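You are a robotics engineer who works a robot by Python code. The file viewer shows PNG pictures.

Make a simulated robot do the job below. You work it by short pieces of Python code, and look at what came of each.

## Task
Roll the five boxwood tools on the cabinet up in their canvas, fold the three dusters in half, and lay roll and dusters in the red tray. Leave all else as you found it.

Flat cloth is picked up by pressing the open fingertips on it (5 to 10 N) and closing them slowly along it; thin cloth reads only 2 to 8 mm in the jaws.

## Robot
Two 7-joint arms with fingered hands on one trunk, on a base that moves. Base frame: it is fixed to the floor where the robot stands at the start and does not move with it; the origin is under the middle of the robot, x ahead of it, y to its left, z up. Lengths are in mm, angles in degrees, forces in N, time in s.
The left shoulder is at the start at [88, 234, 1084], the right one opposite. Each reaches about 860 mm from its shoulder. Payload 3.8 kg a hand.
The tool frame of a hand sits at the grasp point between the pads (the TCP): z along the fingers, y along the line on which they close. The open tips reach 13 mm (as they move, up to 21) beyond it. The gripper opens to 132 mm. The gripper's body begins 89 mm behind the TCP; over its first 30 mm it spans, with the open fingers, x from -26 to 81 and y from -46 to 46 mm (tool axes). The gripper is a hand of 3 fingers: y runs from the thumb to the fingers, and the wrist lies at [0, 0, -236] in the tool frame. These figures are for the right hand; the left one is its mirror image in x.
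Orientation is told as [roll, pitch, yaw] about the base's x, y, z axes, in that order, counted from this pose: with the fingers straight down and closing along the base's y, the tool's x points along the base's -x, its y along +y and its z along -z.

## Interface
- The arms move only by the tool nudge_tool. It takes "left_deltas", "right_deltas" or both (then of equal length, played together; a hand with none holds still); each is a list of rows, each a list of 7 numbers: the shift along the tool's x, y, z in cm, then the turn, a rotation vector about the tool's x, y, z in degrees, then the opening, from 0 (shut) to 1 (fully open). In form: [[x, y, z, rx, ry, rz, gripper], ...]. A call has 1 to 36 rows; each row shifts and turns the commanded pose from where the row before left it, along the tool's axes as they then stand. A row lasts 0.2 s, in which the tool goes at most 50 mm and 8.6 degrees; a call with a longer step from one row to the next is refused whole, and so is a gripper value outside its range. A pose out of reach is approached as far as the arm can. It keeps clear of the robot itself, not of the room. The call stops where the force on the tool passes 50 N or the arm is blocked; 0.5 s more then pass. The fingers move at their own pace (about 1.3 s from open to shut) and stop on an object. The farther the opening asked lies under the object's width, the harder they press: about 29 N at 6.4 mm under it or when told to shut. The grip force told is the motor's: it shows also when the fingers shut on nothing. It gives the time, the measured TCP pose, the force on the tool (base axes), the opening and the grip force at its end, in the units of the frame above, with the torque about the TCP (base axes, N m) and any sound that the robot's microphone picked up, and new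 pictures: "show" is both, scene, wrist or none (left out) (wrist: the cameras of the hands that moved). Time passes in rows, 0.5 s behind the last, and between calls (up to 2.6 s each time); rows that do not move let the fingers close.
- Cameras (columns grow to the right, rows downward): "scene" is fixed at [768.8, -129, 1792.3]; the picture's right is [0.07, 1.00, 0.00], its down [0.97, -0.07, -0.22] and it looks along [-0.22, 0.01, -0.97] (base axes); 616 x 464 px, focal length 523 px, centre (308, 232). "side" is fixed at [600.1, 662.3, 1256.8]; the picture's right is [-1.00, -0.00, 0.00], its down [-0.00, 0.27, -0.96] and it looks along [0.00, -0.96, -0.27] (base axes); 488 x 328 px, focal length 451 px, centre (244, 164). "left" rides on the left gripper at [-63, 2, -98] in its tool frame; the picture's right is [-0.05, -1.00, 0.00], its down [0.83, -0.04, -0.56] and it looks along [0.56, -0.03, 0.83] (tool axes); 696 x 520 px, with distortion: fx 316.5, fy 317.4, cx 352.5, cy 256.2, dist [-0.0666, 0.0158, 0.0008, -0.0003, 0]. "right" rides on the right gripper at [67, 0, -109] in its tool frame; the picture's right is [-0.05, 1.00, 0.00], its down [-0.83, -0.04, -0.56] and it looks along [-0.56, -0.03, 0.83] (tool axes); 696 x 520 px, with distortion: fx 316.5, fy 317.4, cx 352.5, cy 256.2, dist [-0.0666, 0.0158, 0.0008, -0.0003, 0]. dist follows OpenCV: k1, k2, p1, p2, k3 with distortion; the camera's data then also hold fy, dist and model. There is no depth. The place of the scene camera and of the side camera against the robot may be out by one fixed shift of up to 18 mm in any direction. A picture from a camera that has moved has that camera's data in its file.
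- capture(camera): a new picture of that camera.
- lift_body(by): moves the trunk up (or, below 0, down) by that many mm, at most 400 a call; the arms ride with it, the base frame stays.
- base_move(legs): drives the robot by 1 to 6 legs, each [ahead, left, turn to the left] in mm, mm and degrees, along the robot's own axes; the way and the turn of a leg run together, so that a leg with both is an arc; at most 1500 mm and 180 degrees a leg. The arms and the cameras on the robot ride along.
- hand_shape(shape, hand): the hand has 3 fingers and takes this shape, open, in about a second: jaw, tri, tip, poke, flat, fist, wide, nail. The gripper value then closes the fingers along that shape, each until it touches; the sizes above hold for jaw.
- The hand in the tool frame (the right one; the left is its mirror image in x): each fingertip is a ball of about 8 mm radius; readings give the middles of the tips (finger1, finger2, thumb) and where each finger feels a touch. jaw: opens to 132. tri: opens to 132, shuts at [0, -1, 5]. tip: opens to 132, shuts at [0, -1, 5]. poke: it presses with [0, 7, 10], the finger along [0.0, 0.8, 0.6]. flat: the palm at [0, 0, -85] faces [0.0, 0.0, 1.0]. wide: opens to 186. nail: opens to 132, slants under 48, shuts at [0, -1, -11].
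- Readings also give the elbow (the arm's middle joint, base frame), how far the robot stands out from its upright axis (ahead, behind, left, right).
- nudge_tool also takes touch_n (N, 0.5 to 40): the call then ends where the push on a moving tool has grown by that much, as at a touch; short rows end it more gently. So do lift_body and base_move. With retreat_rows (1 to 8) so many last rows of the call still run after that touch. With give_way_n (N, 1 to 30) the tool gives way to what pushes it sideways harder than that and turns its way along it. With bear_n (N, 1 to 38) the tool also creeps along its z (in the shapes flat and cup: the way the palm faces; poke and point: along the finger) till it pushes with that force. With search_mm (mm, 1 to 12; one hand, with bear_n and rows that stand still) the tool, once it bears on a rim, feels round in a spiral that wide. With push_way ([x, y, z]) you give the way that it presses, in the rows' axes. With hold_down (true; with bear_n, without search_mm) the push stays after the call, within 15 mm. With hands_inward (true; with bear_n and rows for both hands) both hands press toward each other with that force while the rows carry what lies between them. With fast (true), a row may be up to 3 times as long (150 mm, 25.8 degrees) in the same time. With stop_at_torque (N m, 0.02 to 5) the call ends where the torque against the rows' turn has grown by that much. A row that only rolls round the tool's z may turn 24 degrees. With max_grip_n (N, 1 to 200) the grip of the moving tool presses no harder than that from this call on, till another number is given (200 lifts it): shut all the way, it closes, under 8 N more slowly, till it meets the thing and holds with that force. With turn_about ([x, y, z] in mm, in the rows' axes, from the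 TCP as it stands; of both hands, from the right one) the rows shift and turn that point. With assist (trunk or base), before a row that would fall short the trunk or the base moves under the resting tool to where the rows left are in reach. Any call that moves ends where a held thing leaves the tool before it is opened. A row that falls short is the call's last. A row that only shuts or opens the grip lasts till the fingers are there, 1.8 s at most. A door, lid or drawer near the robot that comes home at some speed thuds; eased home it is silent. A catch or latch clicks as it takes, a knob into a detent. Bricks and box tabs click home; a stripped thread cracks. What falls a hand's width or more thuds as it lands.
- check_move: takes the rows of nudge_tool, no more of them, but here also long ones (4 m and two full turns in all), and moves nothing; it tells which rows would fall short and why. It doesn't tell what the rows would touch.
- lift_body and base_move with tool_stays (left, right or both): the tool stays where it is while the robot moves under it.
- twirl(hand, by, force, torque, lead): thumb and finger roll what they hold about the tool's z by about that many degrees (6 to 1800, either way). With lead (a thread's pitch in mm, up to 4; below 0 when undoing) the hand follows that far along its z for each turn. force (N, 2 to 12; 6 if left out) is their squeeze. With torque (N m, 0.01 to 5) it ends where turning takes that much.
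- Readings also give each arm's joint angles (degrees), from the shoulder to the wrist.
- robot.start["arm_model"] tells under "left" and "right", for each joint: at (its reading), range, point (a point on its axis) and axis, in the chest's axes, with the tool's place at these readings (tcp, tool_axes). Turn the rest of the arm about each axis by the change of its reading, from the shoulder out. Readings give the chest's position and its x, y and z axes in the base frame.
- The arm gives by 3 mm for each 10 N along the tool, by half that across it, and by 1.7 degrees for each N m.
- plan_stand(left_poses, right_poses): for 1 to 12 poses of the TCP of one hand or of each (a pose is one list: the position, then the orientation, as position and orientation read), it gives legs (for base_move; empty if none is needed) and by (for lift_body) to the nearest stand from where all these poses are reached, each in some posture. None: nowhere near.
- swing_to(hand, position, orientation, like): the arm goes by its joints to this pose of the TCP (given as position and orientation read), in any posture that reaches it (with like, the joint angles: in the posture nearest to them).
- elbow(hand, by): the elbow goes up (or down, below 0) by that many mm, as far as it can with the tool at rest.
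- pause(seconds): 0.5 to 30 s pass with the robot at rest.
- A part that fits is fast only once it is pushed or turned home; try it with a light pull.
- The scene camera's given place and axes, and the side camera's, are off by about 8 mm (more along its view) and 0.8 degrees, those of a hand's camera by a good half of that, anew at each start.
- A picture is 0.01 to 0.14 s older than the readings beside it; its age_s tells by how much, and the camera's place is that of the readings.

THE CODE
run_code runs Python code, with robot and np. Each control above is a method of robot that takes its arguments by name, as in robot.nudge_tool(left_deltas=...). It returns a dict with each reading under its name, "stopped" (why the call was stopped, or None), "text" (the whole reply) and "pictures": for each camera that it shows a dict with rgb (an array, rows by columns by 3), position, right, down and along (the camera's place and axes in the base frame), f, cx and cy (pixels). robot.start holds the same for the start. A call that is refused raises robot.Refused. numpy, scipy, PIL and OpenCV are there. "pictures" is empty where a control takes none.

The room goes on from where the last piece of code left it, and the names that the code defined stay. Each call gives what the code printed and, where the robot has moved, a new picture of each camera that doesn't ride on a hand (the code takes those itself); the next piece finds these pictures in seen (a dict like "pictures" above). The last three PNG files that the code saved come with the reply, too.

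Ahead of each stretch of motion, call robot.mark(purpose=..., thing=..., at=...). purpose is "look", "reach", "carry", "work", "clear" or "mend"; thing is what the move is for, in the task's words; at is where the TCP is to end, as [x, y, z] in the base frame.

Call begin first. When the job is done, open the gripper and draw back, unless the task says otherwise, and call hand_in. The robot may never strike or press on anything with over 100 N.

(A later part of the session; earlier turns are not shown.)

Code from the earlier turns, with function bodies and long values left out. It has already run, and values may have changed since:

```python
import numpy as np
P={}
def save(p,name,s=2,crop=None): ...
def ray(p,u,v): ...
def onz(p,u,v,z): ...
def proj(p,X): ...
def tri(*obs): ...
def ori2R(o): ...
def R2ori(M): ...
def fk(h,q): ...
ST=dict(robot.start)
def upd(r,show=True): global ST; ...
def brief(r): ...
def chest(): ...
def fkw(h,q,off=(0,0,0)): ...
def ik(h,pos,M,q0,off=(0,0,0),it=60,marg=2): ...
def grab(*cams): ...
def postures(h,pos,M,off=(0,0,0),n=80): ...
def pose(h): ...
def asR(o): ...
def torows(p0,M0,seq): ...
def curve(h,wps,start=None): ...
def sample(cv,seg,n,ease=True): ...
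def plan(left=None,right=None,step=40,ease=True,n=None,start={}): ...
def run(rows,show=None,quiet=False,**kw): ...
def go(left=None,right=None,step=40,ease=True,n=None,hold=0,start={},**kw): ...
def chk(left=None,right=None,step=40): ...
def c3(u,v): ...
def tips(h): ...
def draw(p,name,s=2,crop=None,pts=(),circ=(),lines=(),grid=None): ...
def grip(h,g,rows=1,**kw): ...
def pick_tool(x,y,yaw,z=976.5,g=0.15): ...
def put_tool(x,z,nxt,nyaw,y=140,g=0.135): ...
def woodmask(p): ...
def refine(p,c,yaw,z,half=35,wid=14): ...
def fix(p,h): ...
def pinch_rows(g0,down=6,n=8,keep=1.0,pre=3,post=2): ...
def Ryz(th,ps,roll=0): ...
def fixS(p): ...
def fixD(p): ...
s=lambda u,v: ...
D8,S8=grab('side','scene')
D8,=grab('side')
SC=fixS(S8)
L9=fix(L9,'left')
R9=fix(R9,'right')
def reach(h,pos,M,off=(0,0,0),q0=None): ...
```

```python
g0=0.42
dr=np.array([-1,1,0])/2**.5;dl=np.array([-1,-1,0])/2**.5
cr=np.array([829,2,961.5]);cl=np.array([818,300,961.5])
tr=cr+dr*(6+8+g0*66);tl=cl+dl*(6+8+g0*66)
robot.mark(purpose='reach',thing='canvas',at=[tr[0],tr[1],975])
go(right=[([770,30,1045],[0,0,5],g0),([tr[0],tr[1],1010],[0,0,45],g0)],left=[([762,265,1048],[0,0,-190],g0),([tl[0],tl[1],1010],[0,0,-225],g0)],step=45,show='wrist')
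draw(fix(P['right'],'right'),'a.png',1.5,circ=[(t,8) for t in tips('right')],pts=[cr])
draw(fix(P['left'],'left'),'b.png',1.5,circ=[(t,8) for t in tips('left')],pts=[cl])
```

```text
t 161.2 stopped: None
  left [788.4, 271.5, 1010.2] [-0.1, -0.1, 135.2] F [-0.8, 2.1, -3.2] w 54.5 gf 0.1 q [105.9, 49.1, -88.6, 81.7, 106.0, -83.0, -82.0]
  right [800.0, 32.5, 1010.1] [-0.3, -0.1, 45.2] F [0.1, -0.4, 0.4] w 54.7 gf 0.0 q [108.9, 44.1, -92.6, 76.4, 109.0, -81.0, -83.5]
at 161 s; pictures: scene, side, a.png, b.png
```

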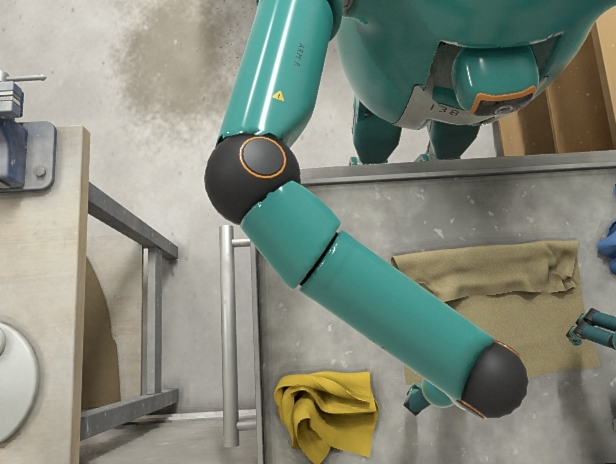

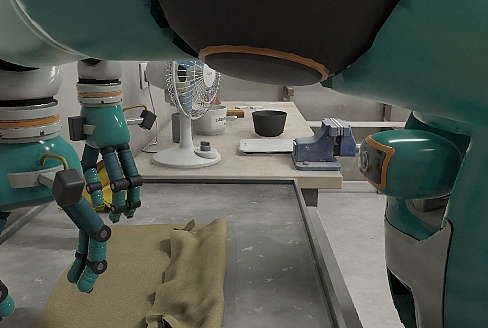

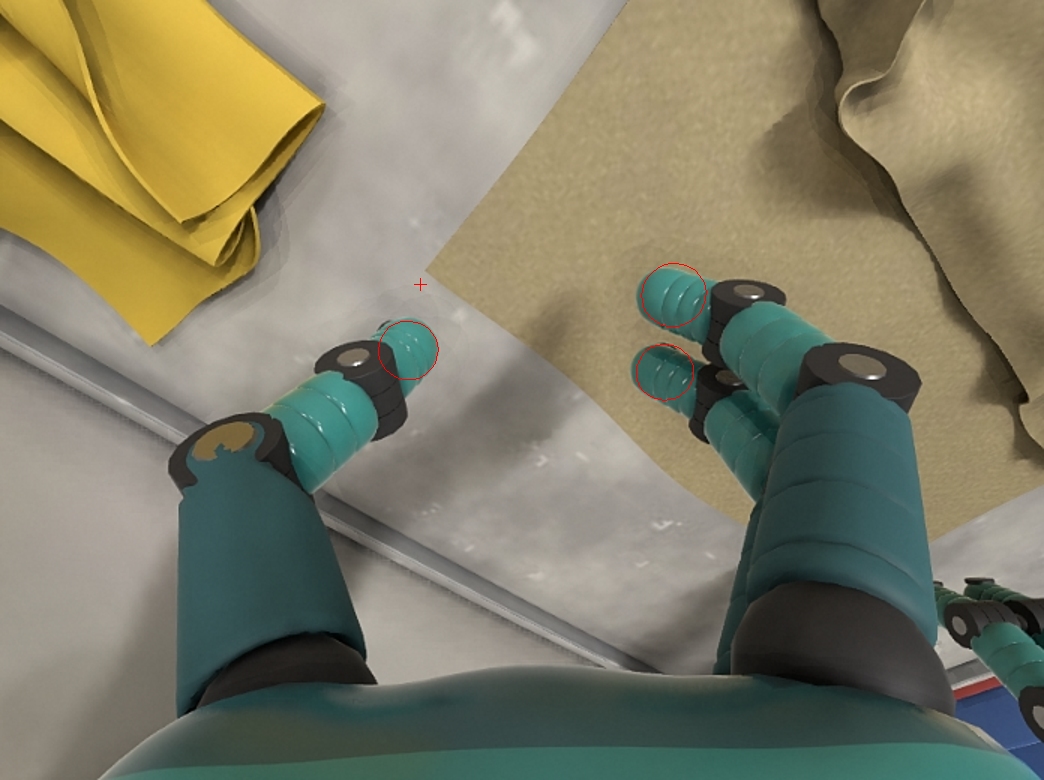

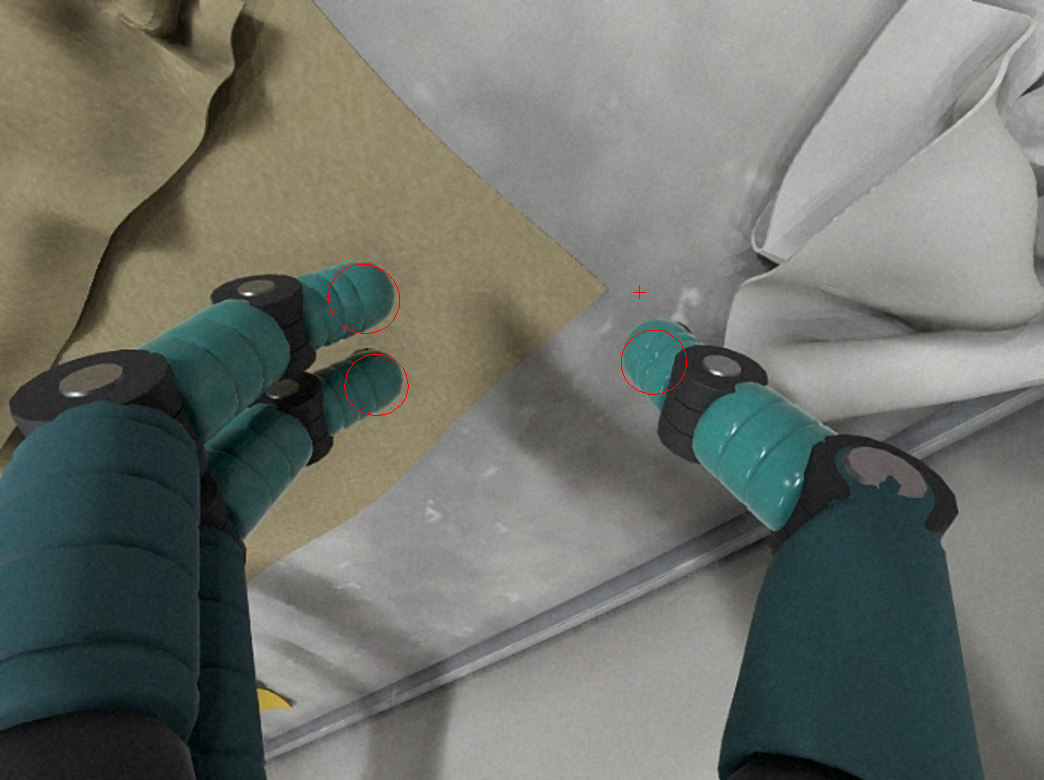

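```python
PR1=fix(P['right'],'right');PL1=fix(P['left'],'left')
cr=onz(PR1,426/1.5,270/1.5,961.5);cl=onz(PL1,606/1.5,288/1.5,961.5);print(cr,cl)
tr=cr+dr*(7+8+g0*66);tl=cl+dl*(7+8+g0*66)
go(right=[([tr[0],tr[1],992],[0,0,45]),([tr[0],tr[1],981],None)],left=[([tl[0],tl[1],990],[0,0,135]),([tl[0],tl[1],979],None)],step=16,quiet=True)
robot.mark(purpose='work',thing='canvas',at=[tr[0]-13,tr[1]+13,972])
rw=pinch_rows(g0,down=4,n=12,keep=0.7)
r=run({'left':rw,'right':rw},bear_n=4.8);print(r['left_fingertips'],r['right_fingertips'])
pr,_=pose('right');pl,_=pose('left')
go(right=[(pr+[-2,0,18],None)],left=[(pl+[-2,0,20],None)],step=7,show='wrist');print(ST['left_fingertips'],ST['right_fingertips'])
draw(fix(P['right'],'right'),'a.png',1.5);draw(fix(P['left'],'left'),'b.png',1.5)
```

```text
[8.23360603e+02 8.38067838e-01 9.61500000e+02] [809.51682511 292.68311588 961.5       ]
t 166.5 stopped: None
  left [766.5, 248.3, 967.5] [-0.1, 0.4, 134.7] F [0.6, 3.3, 6.9] w 6.9 gf 29.3 q [102.6, 47.7, -88.7, 87.9, 102.0, -78.6, -75.6]
  right [779.5, 44.2, 973.8] [0.1, -0.3, 45.1] F [0.3, -1.4, 6.4] w 9.4 gf 29.0 q [107.0, 44.1, -94.1, 82.4, 107.0, -76.3, -78.4]
[[-11.9, -0.5, 0.4], [11.8, 4.7, 1.8], [0.5, -2.3, -1.0]] [[12.2, 5.2, 2.0], [-12.0, 6.6, 1.9], [0.1, -3.5, -1.7]]
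t 168.7 stopped: None
  left [764.1, 249.0, 983.7] [-0.1, 0.0, 134.7] F [-0.7, 2.0, -3.3] w 1.2 gf 29.2 q [103.8, 48.3, -87.8, 88.2, 103.1, -80.6, -75.5]
  right [777.1, 44.1, 989.5] [0.1, -0.1, 45.1] F [0.1, -0.4, 0.3] w 7.1 gf 29.1 q [108.1, 44.9, -93.2, 83.0, 107.7, -78.1, -78.2]
[[-11.0, 0.2, 1.1], [11.6, 5.0, 2.8], [0.4, -0.8, -0.7]] [[12.3, 6.1, 2.9], [-12.1, 7.2, 2.9], [0.2, -2.9, -0.7]]
at 169 s; pictures: scene, side, a.png, b.png
```

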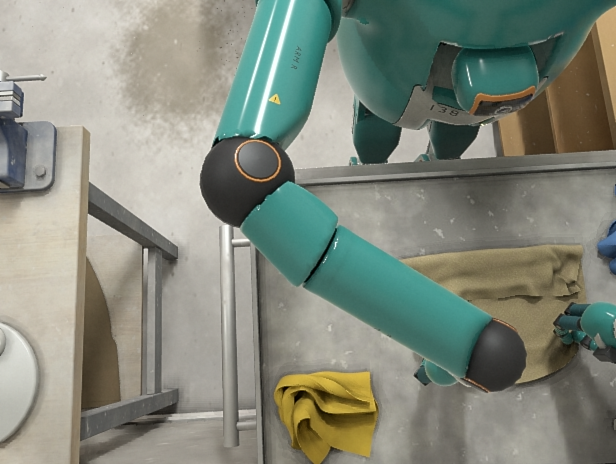

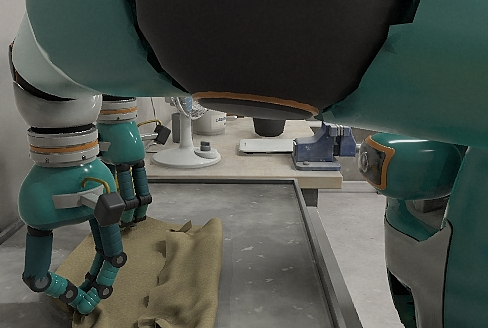

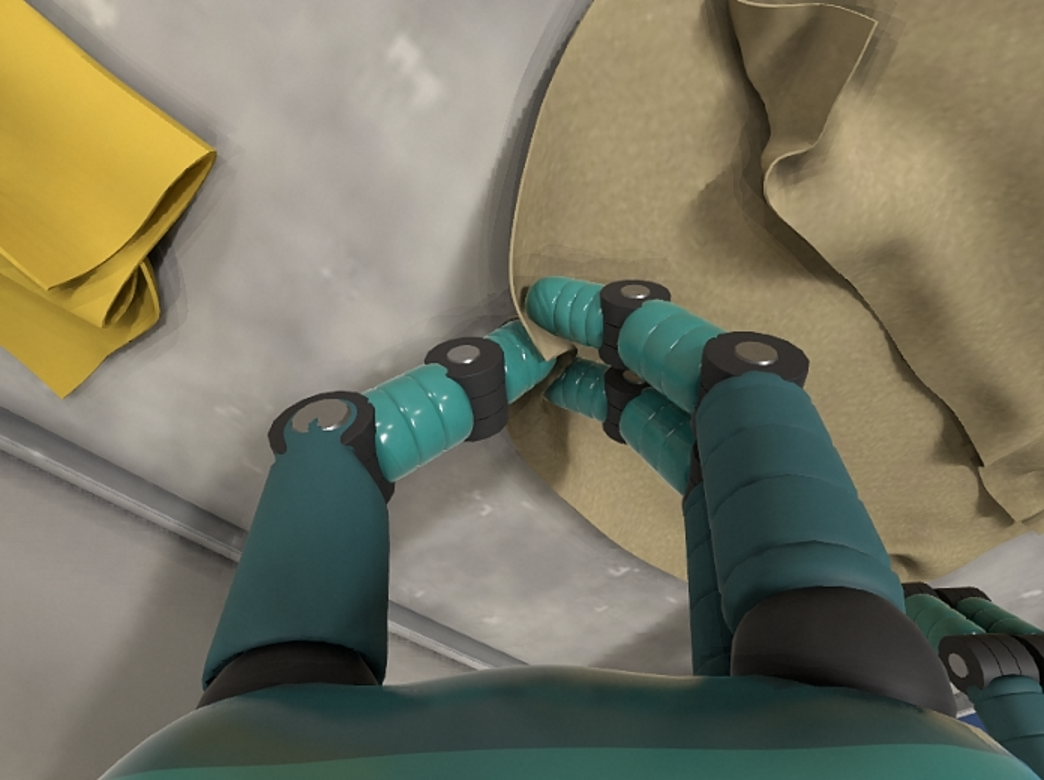

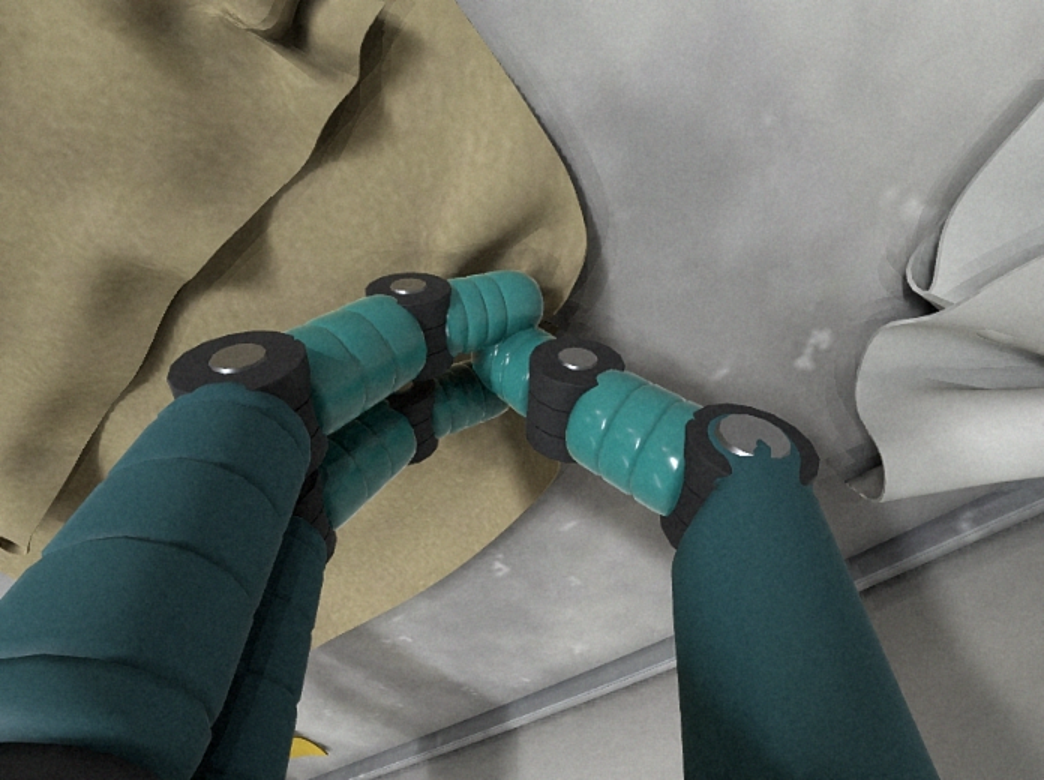

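```python
robot.mark(purpose='work',thing='canvas',at=[640,44,1018])
Wr=[([755,44,1020],Ryz(-12,45)),([700,44,1045],Ryz(-32,45)),([655,44,1030],Ryz(-30,45))]
Wl=[([744,249,1012],Ryz(-12,135)),([693,249,1034],Ryz(-32,135)),([652,249,1020],Ryz(-30,135))]
chk(right=Wr+[([608,44,1000],Ryz(-22,45))],left=Wl+[([608,249,995],Ryz(-22,135))])
go(right=Wr,left=Wl,step=18,show='both');print(ST['left_fingertips'],ST['right_fingertips'])
D8,=grab('side')
draw(fix(P['right'],'right'),'a.png',1.5);draw(fixD(D8),'b.png',7,(110,170,290,328),pts=[[x,150,962] for x in(620,640,660,680)]);draw(P['scene'],'c.png',4,(360,150,616,400))
```

```text
every row is in reach
left fingertips at the last pose, as now bent (base frame): [[600.0, 257.0, 991.0], [614.0, 236.0, 994.0], [609.0, 249.0, 995.0]]
right fingertips at the last pose, as now bent (base frame): [[597.0, 40.0, 993.0], [612.0, 58.0, 999.0], [610.0, 42.0, 1003.0]]
t 172.8 stopped: None
  left [651.7, 248.3, 1019.8] [-22.2, 20.6, 131.1] F [-0.8, 1.8, -2.9] w 0.0 gf 29.2 q [112.7, 59.8, -90.6, 139.3, 71.0, -78.4, -27.3]
  right [654.8, 44.2, 1029.7] [-22.2, -20.7, 49.0] F [0.1, -0.4, 0.2] w 6.9 gf 28.9 q [120.8, 57.4, -96.8, 137.1, 74.1, -73.3, -25.9]
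[[-11.5, -0.7, 0.0], [12.0, 3.9, 4.4], [-0.3, -0.3, -0.5]] [[11.2, 5.1, 2.9], [-12.1, 7.2, 2.9], [0.2, -2.9, -0.7]]
at 173 s; pictures: scene, side, a.png, b.png, c.png
```

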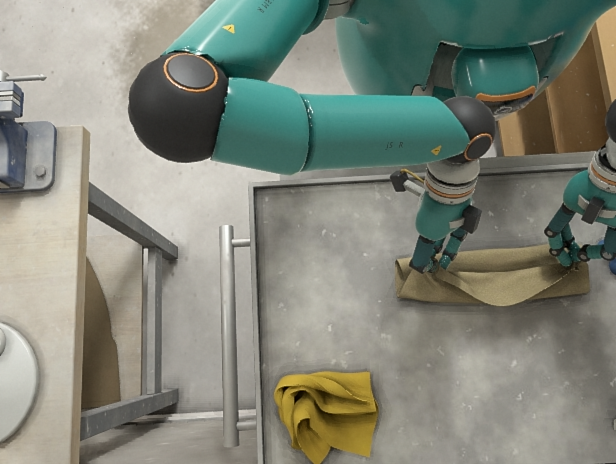

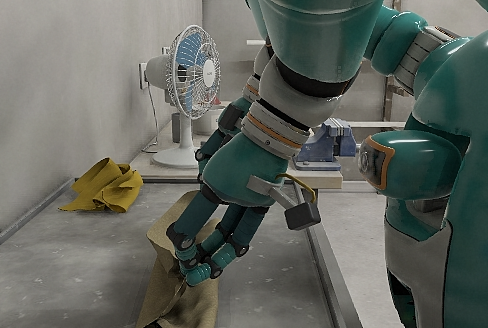

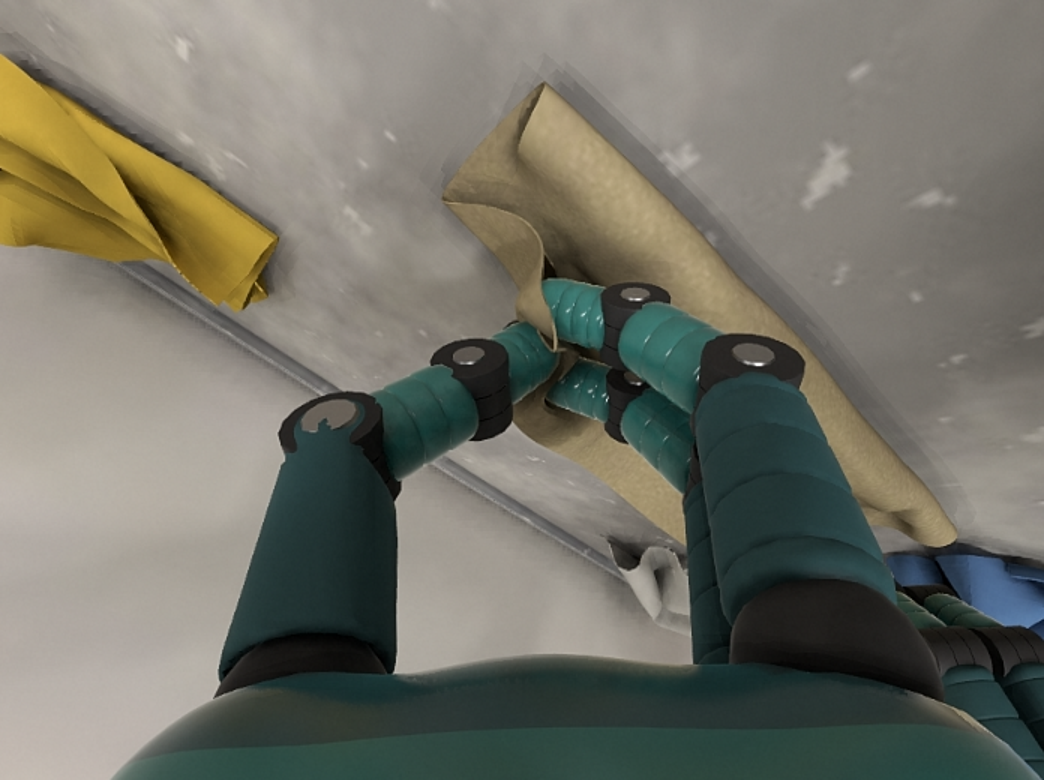

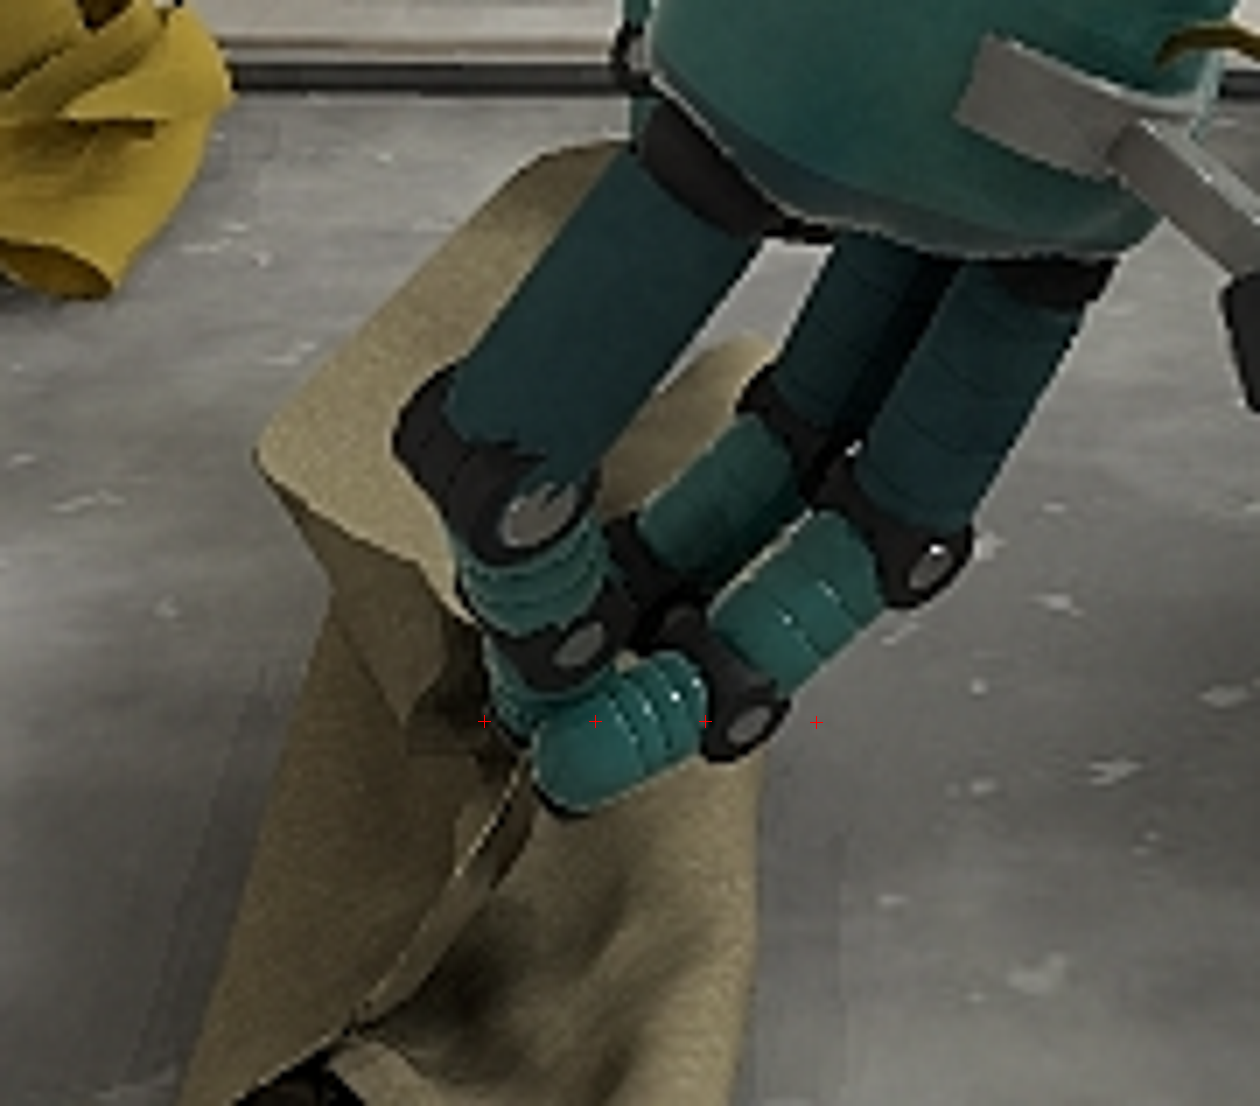

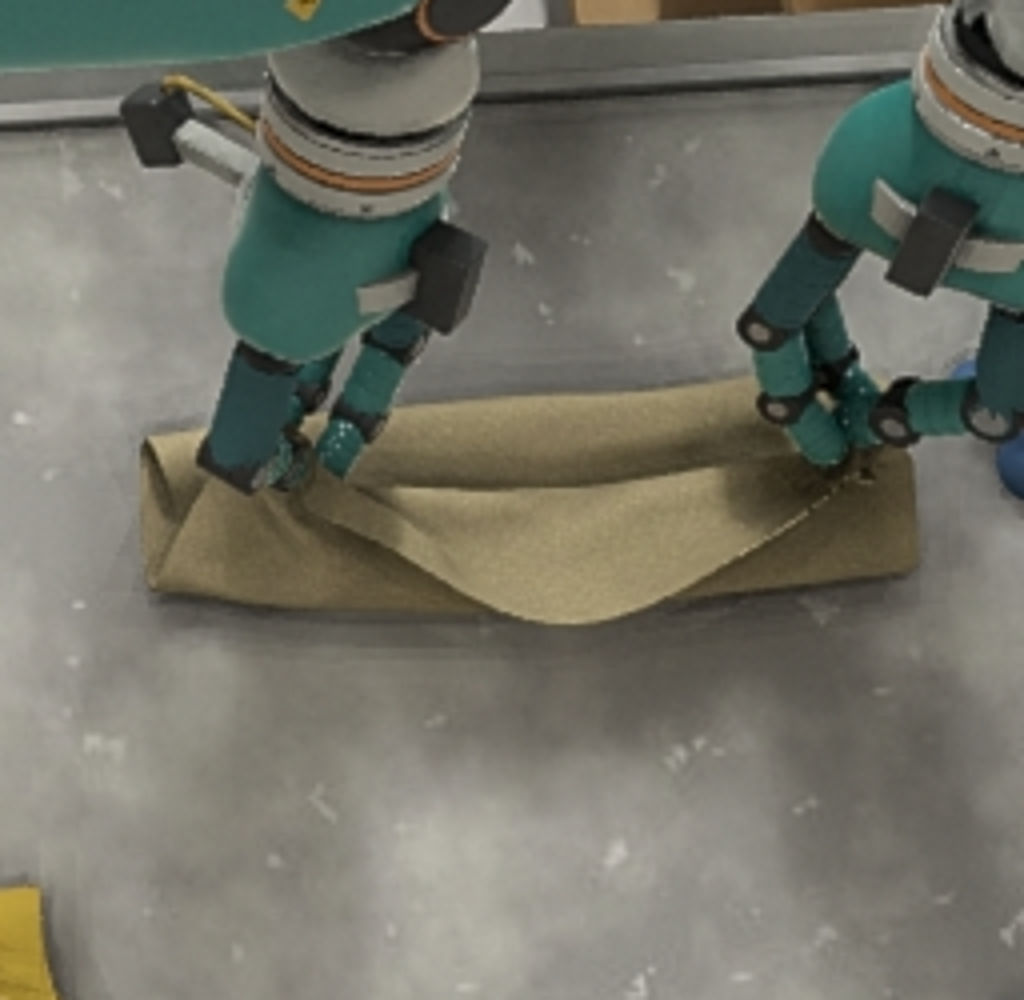

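```python
robot.mark(purpose='work',thing='canvas',at=[603,44,1000])
go(right=[([628,44,1017],Ryz(-28,45)),([603,44,1000],Ryz(-24,45))],left=[([627,249,1009],Ryz(-28,135)),([604,249,995],Ryz(-24,135))],step=12,show='both');print(ST['left_fingertips'],ST['right_fingertips'])
D8,=grab('side')
draw(fix(P['right'],'right'),'a.png',1.5);draw(fixD(D8),'b.png',7,(130,170,310,328),pts=[[x,150,962] for x in(620,640,660,680)]);draw(P['scene'],'c.png',4,(360,150,616,400))
```

```text
t 175.3 stopped: None
  left [604.5, 249.3, 995.5] [-17.4, 16.8, 132.2] F [-0.9, 1.8, -2.9] w 0.0 gf 29.1 q [130.2, 55.6, -111.1, 143.9, 74.5, -62.0, -18.0]
  right [603.3, 44.5, 1000.9] [-17.5, -16.7, 47.5] F [0.2, -0.3, 0.3] w 6.9 gf 28.6 q [119.5, 55.1, -97.2, 142.6, 76.2, -72.9, -19.6]
[[-11.5, -0.7, 0.0], [12.0, 3.9, 4.4], [-0.3, -0.3, -0.5]] [[11.2, 5.1, 2.9], [-12.1, 7.2, 2.9], [0.2, -2.9, -0.7]]
at 175 s; pictures: scene, side, a.png, b.png, c.png
```

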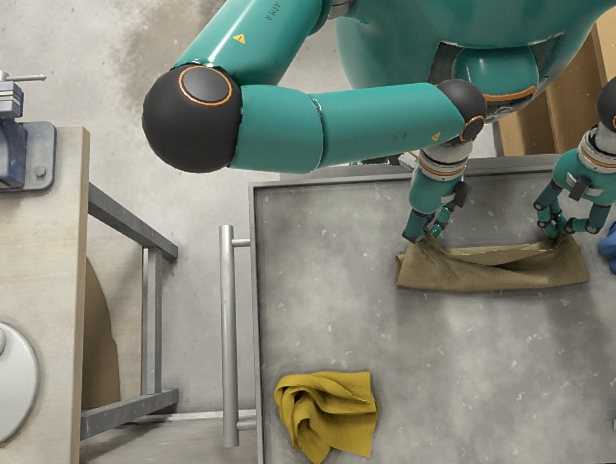

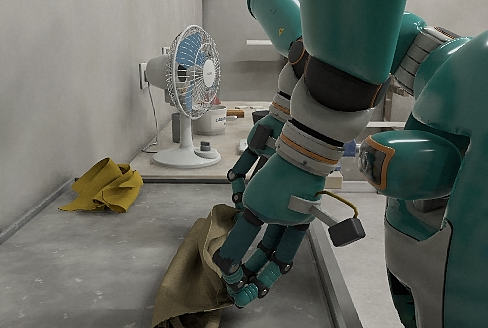

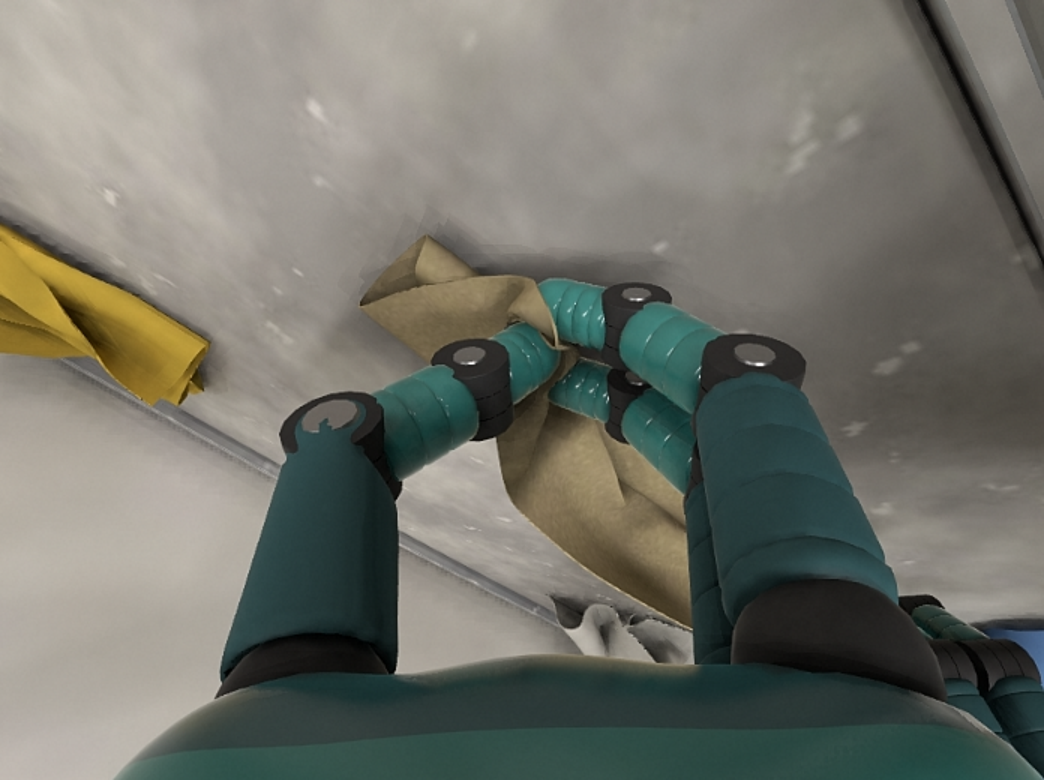

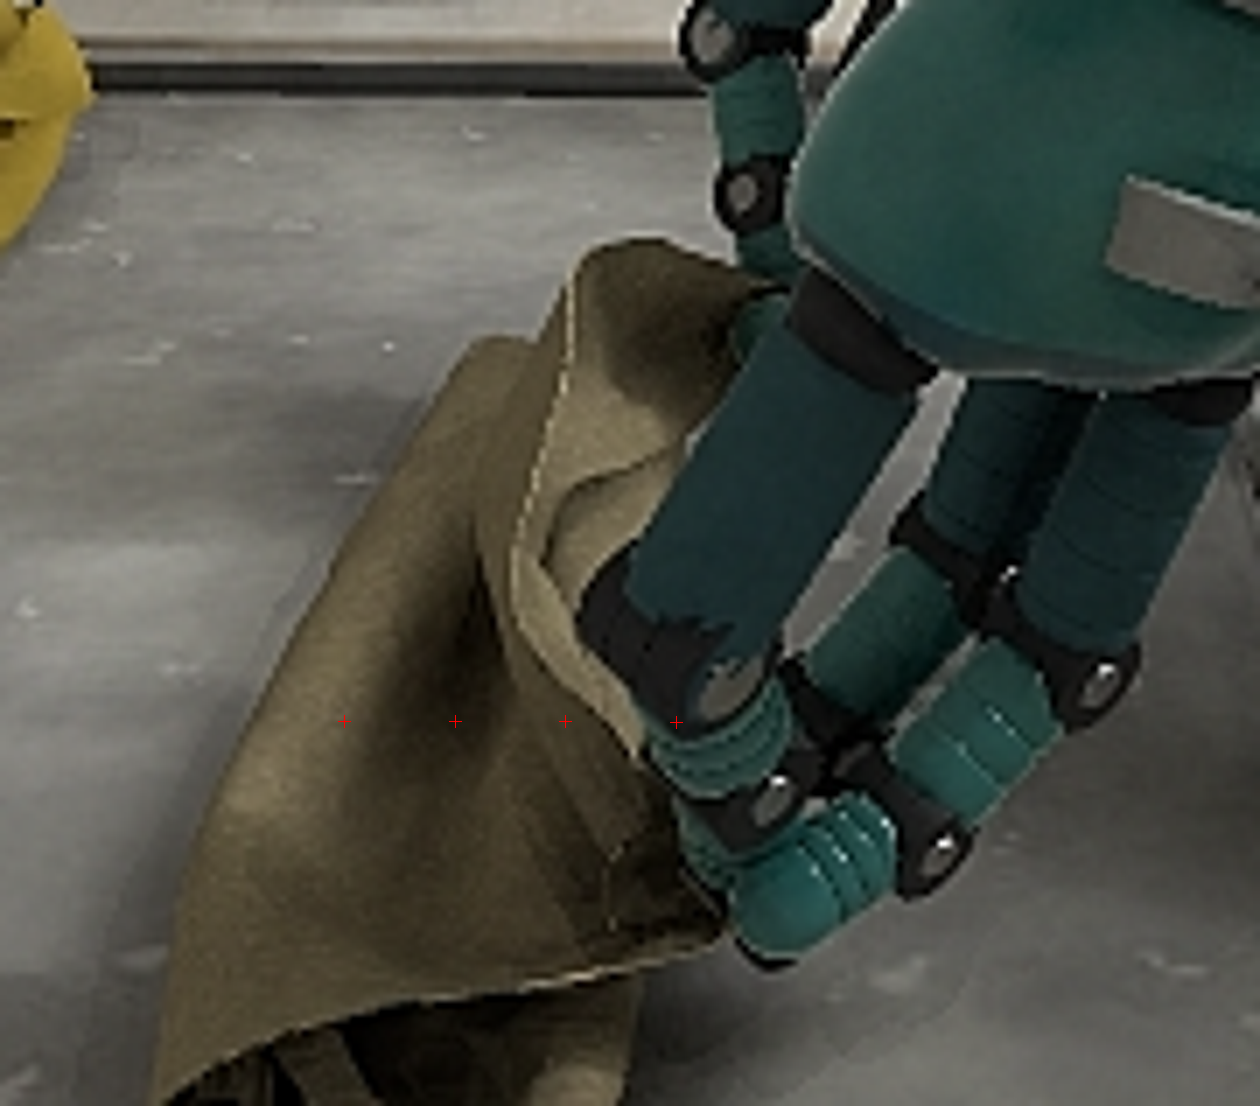

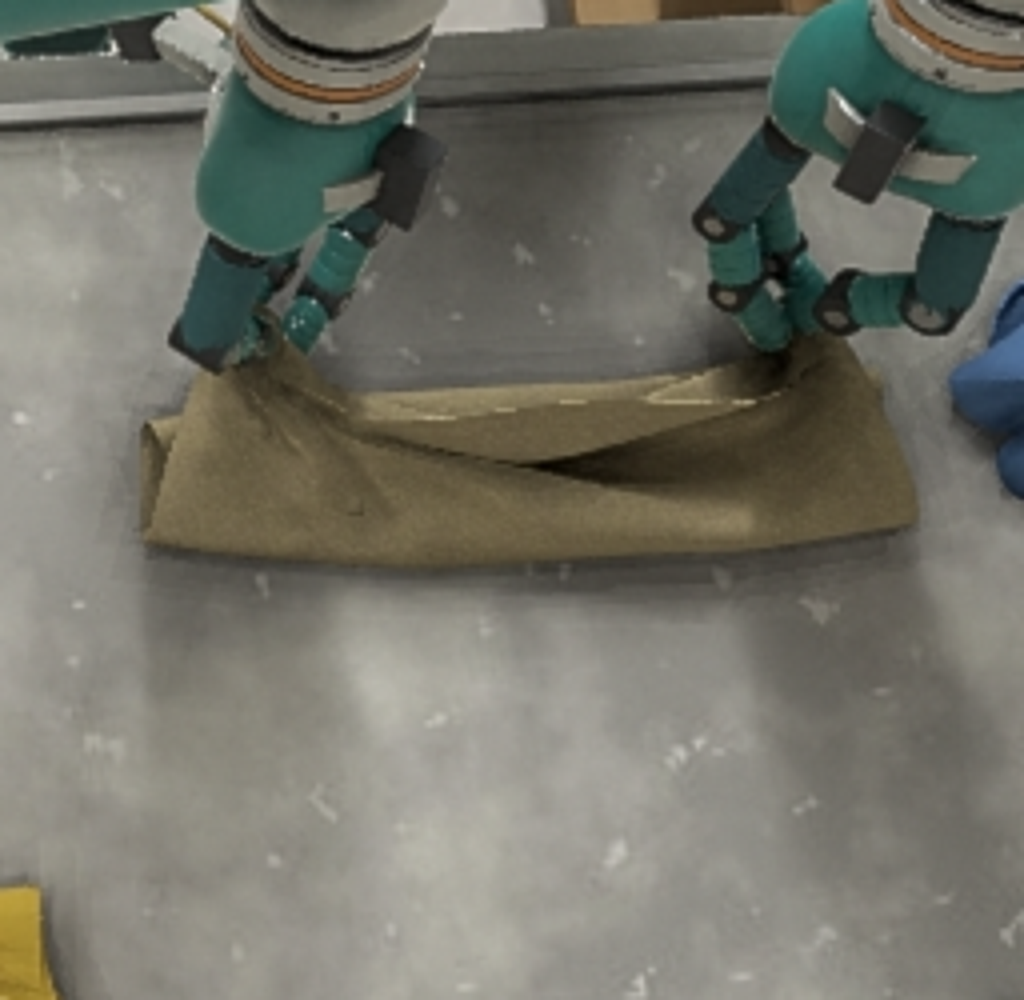

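```python
robot.mark(purpose='work',thing='canvas',at=[578,43,992])
go(right=[([578,43,993],Ryz(-17,45))],left=[([580,250,988],Ryz(-15,135))],step=8,show='both');print(ST['left_fingertips'],ST['right_fingertips'])
D8,=grab('side')
draw(fix(P['right'],'right'),'a.png',1.5);draw(fixD(D8),'b.png',7,(130,170,310,328),pts=[[x,150,962] for x in(620,640,660,680)]);draw(P['scene'],'c.png',4,(360,150,616,400))
```

```text
t 177.7 stopped: None
  left [579.5, 250.2, 987.4] [-10.9, 10.3, 134.0] F [-0.7, 1.8, -3.0] w 0.0 gf 28.3 q [129.3, 56.4, -109.9, 142.0, 85.6, -59.5, -25.7]
  right [577.0, 42.4, 993.5] [-12.1, -11.9, 46.2] F [0.3, -0.4, 0.3] w 6.7 gf 28.6 q [118.6, 55.9, -95.8, 142.5, 83.6, -71.0, -22.8]
[[-11.5, -0.7, 0.0], [12.0, 3.9, 4.4], [-0.3, -0.3, -0.5]] [[11.2, 5.1, 2.9], [-12.1, 7.2, 2.9], [0.2, -2.9, -0.7]]
at 178 s; pictures: scene, side, a.png, b.png, c.png
```

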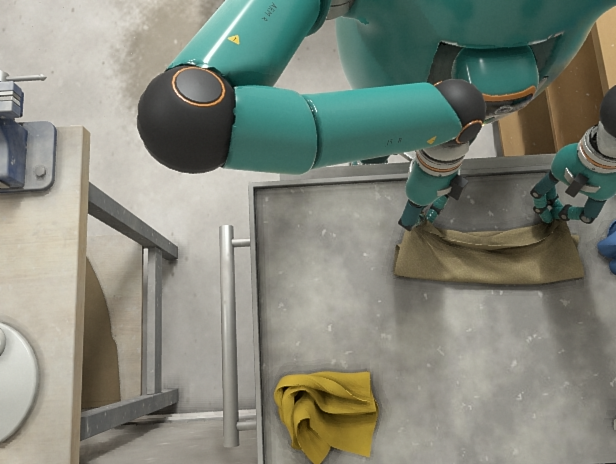

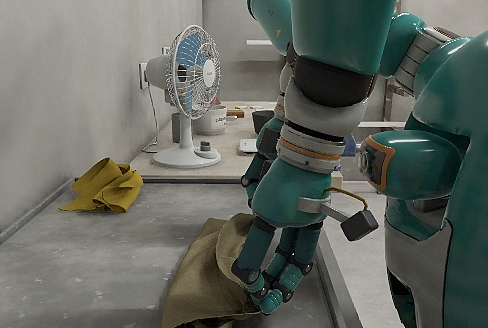

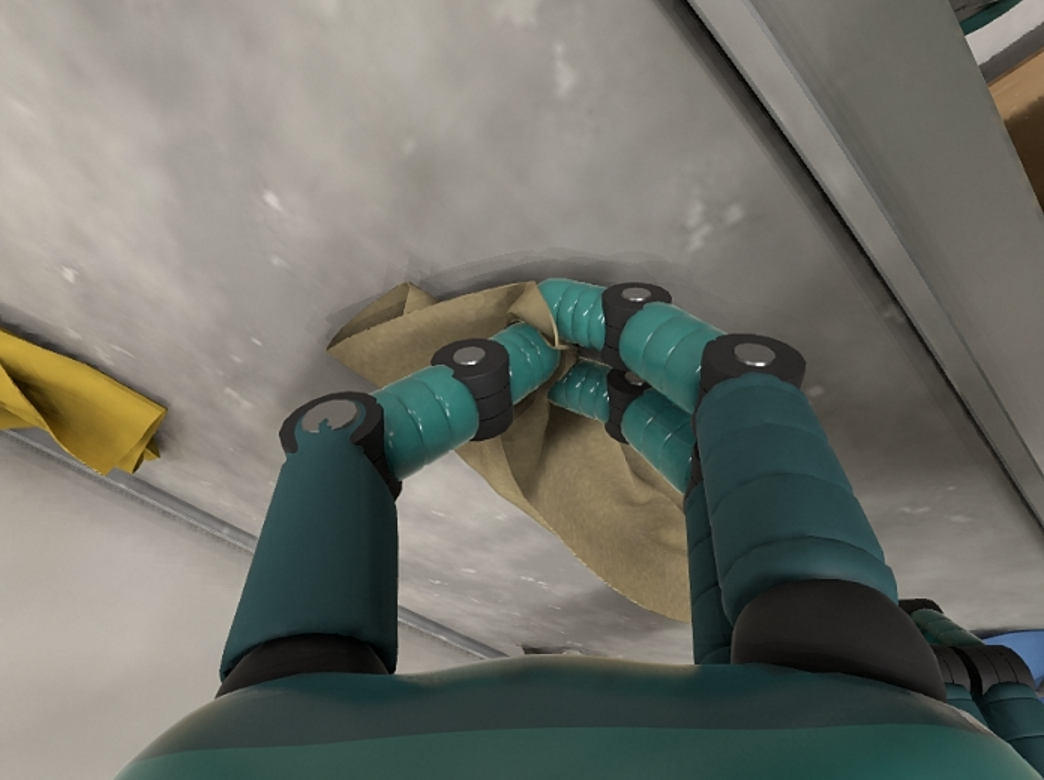

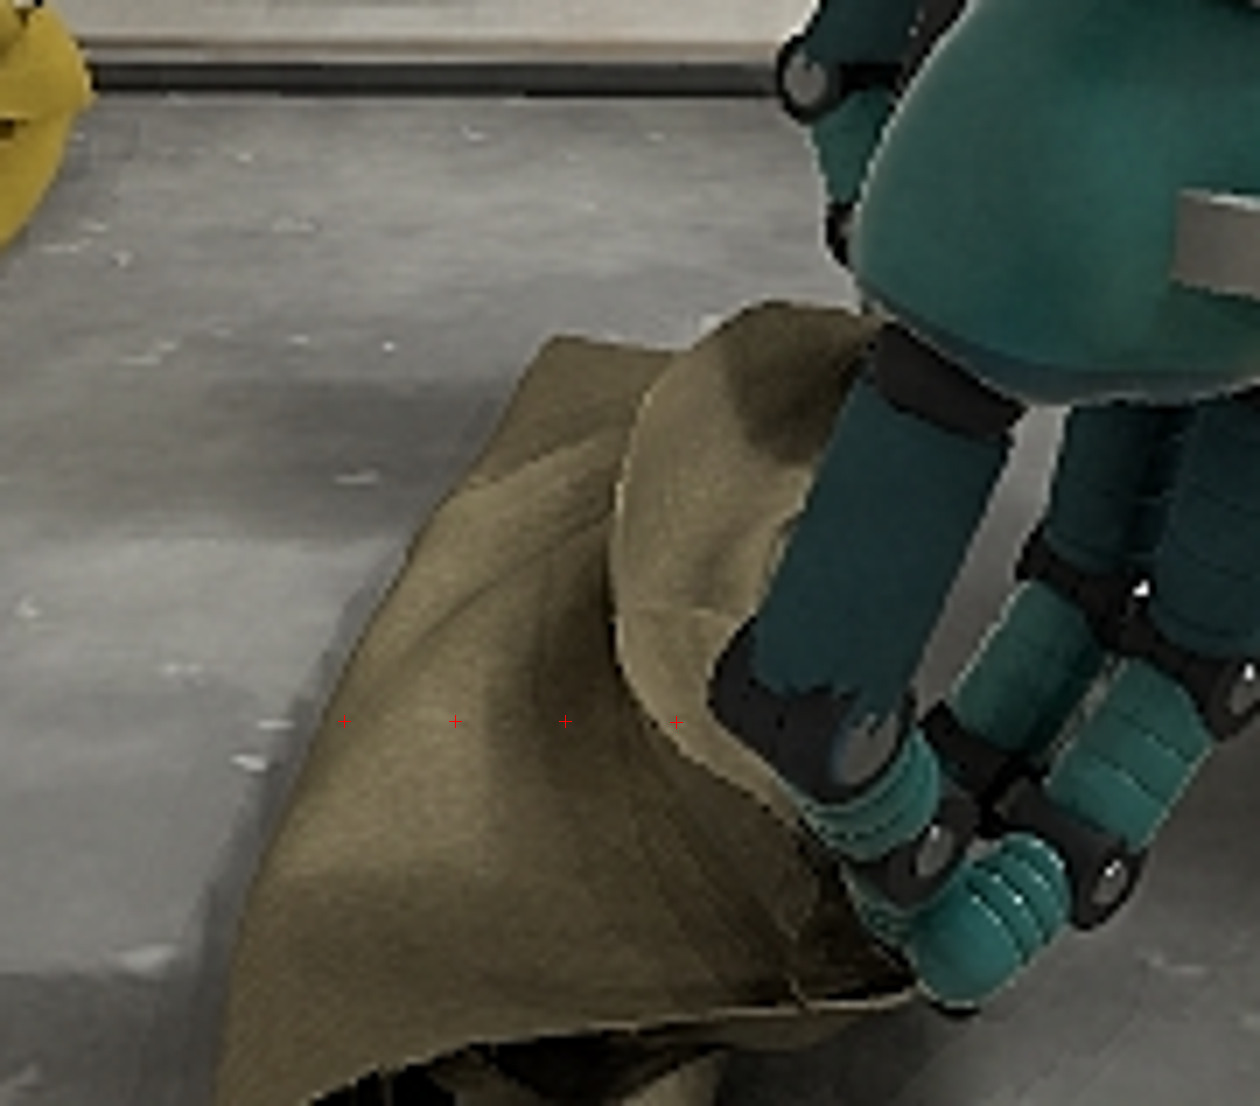

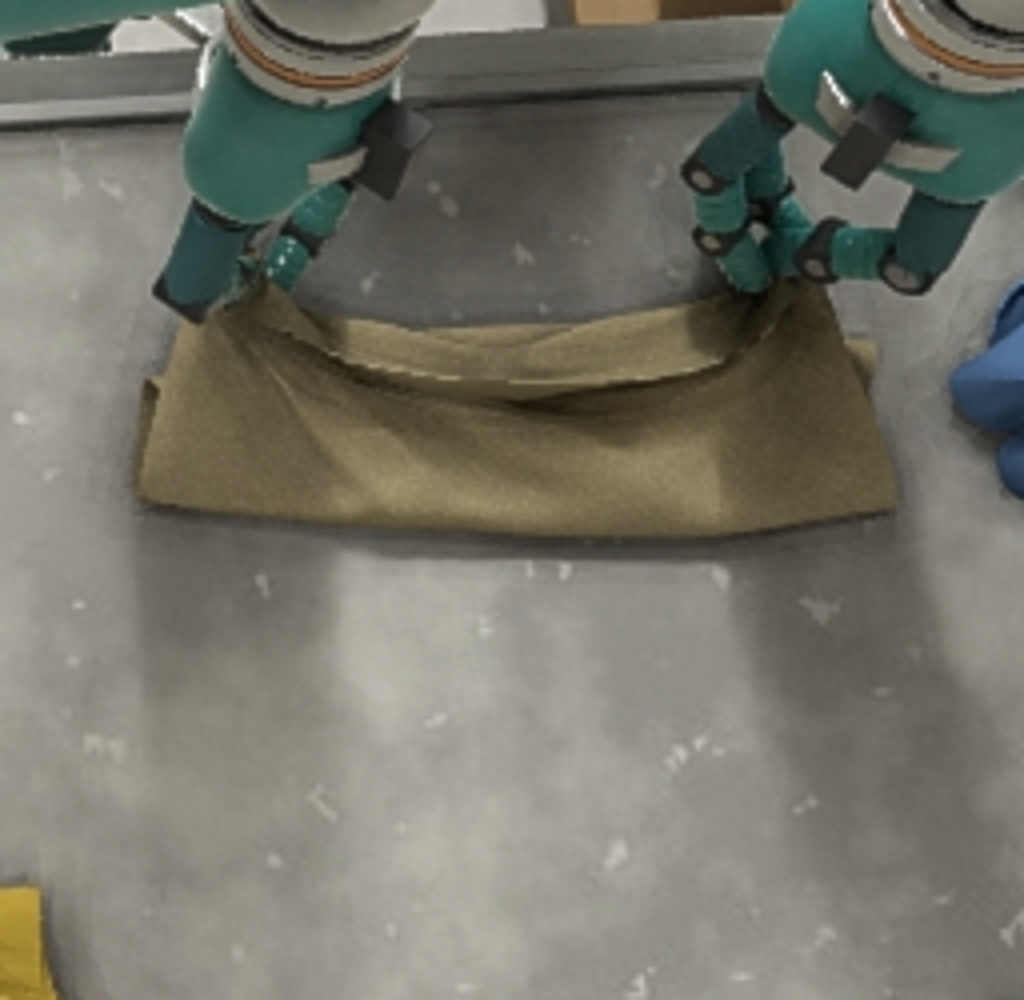

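```python
robot.mark(purpose='clear',thing='canvas',at=[575,20,1050])
run({h:[[0,0,-0.15,0,0,0,0.12],[0,0,-0.3,0,0,0,0.24],[0,0,-0.4,0,0,0,0.32]] for h in('left','right')},quiet=True)
go(right=[([572,36,1030],Ryz(-10,45)),([610,-30,1075],Ryz(0,45))],left=[([575,256,1026],Ryz(-10,135)),([615,265,1075],Ryz(0,115),0.6)],step=35,show='both')
D8,=grab('side')
draw(fix(P['left'],'left'),'a.png',1.5);draw(fixD(D8),'b.png',7,(130,170,310,328),pts=[[x,150,962] for x in(620,640,660,680)]);draw(P['scene'],'c.png',4,(360,150,616,400))
```

```text
t 181.3 stopped: None
  left [615.3, 265.1, 1074.5] [0.0, -0.1, 115.2] F [-0.9, 1.5, -3.3] w 79.6 gf 0.0 q [130.1, 64.3, -101.5, 121.0, 119.4, -73.4, -81.3]
  right [610.4, -29.8, 1075.2] [0.0, 0.0, 45.1] F [0.0, -0.3, 0.5] w 42.3 gf 0.0 q [118.9, 73.1, -89.3, 124.4, 114.8, -81.7, -62.7]
at 182 s; pictures: scene, side, a.png, b.png, c.png
```

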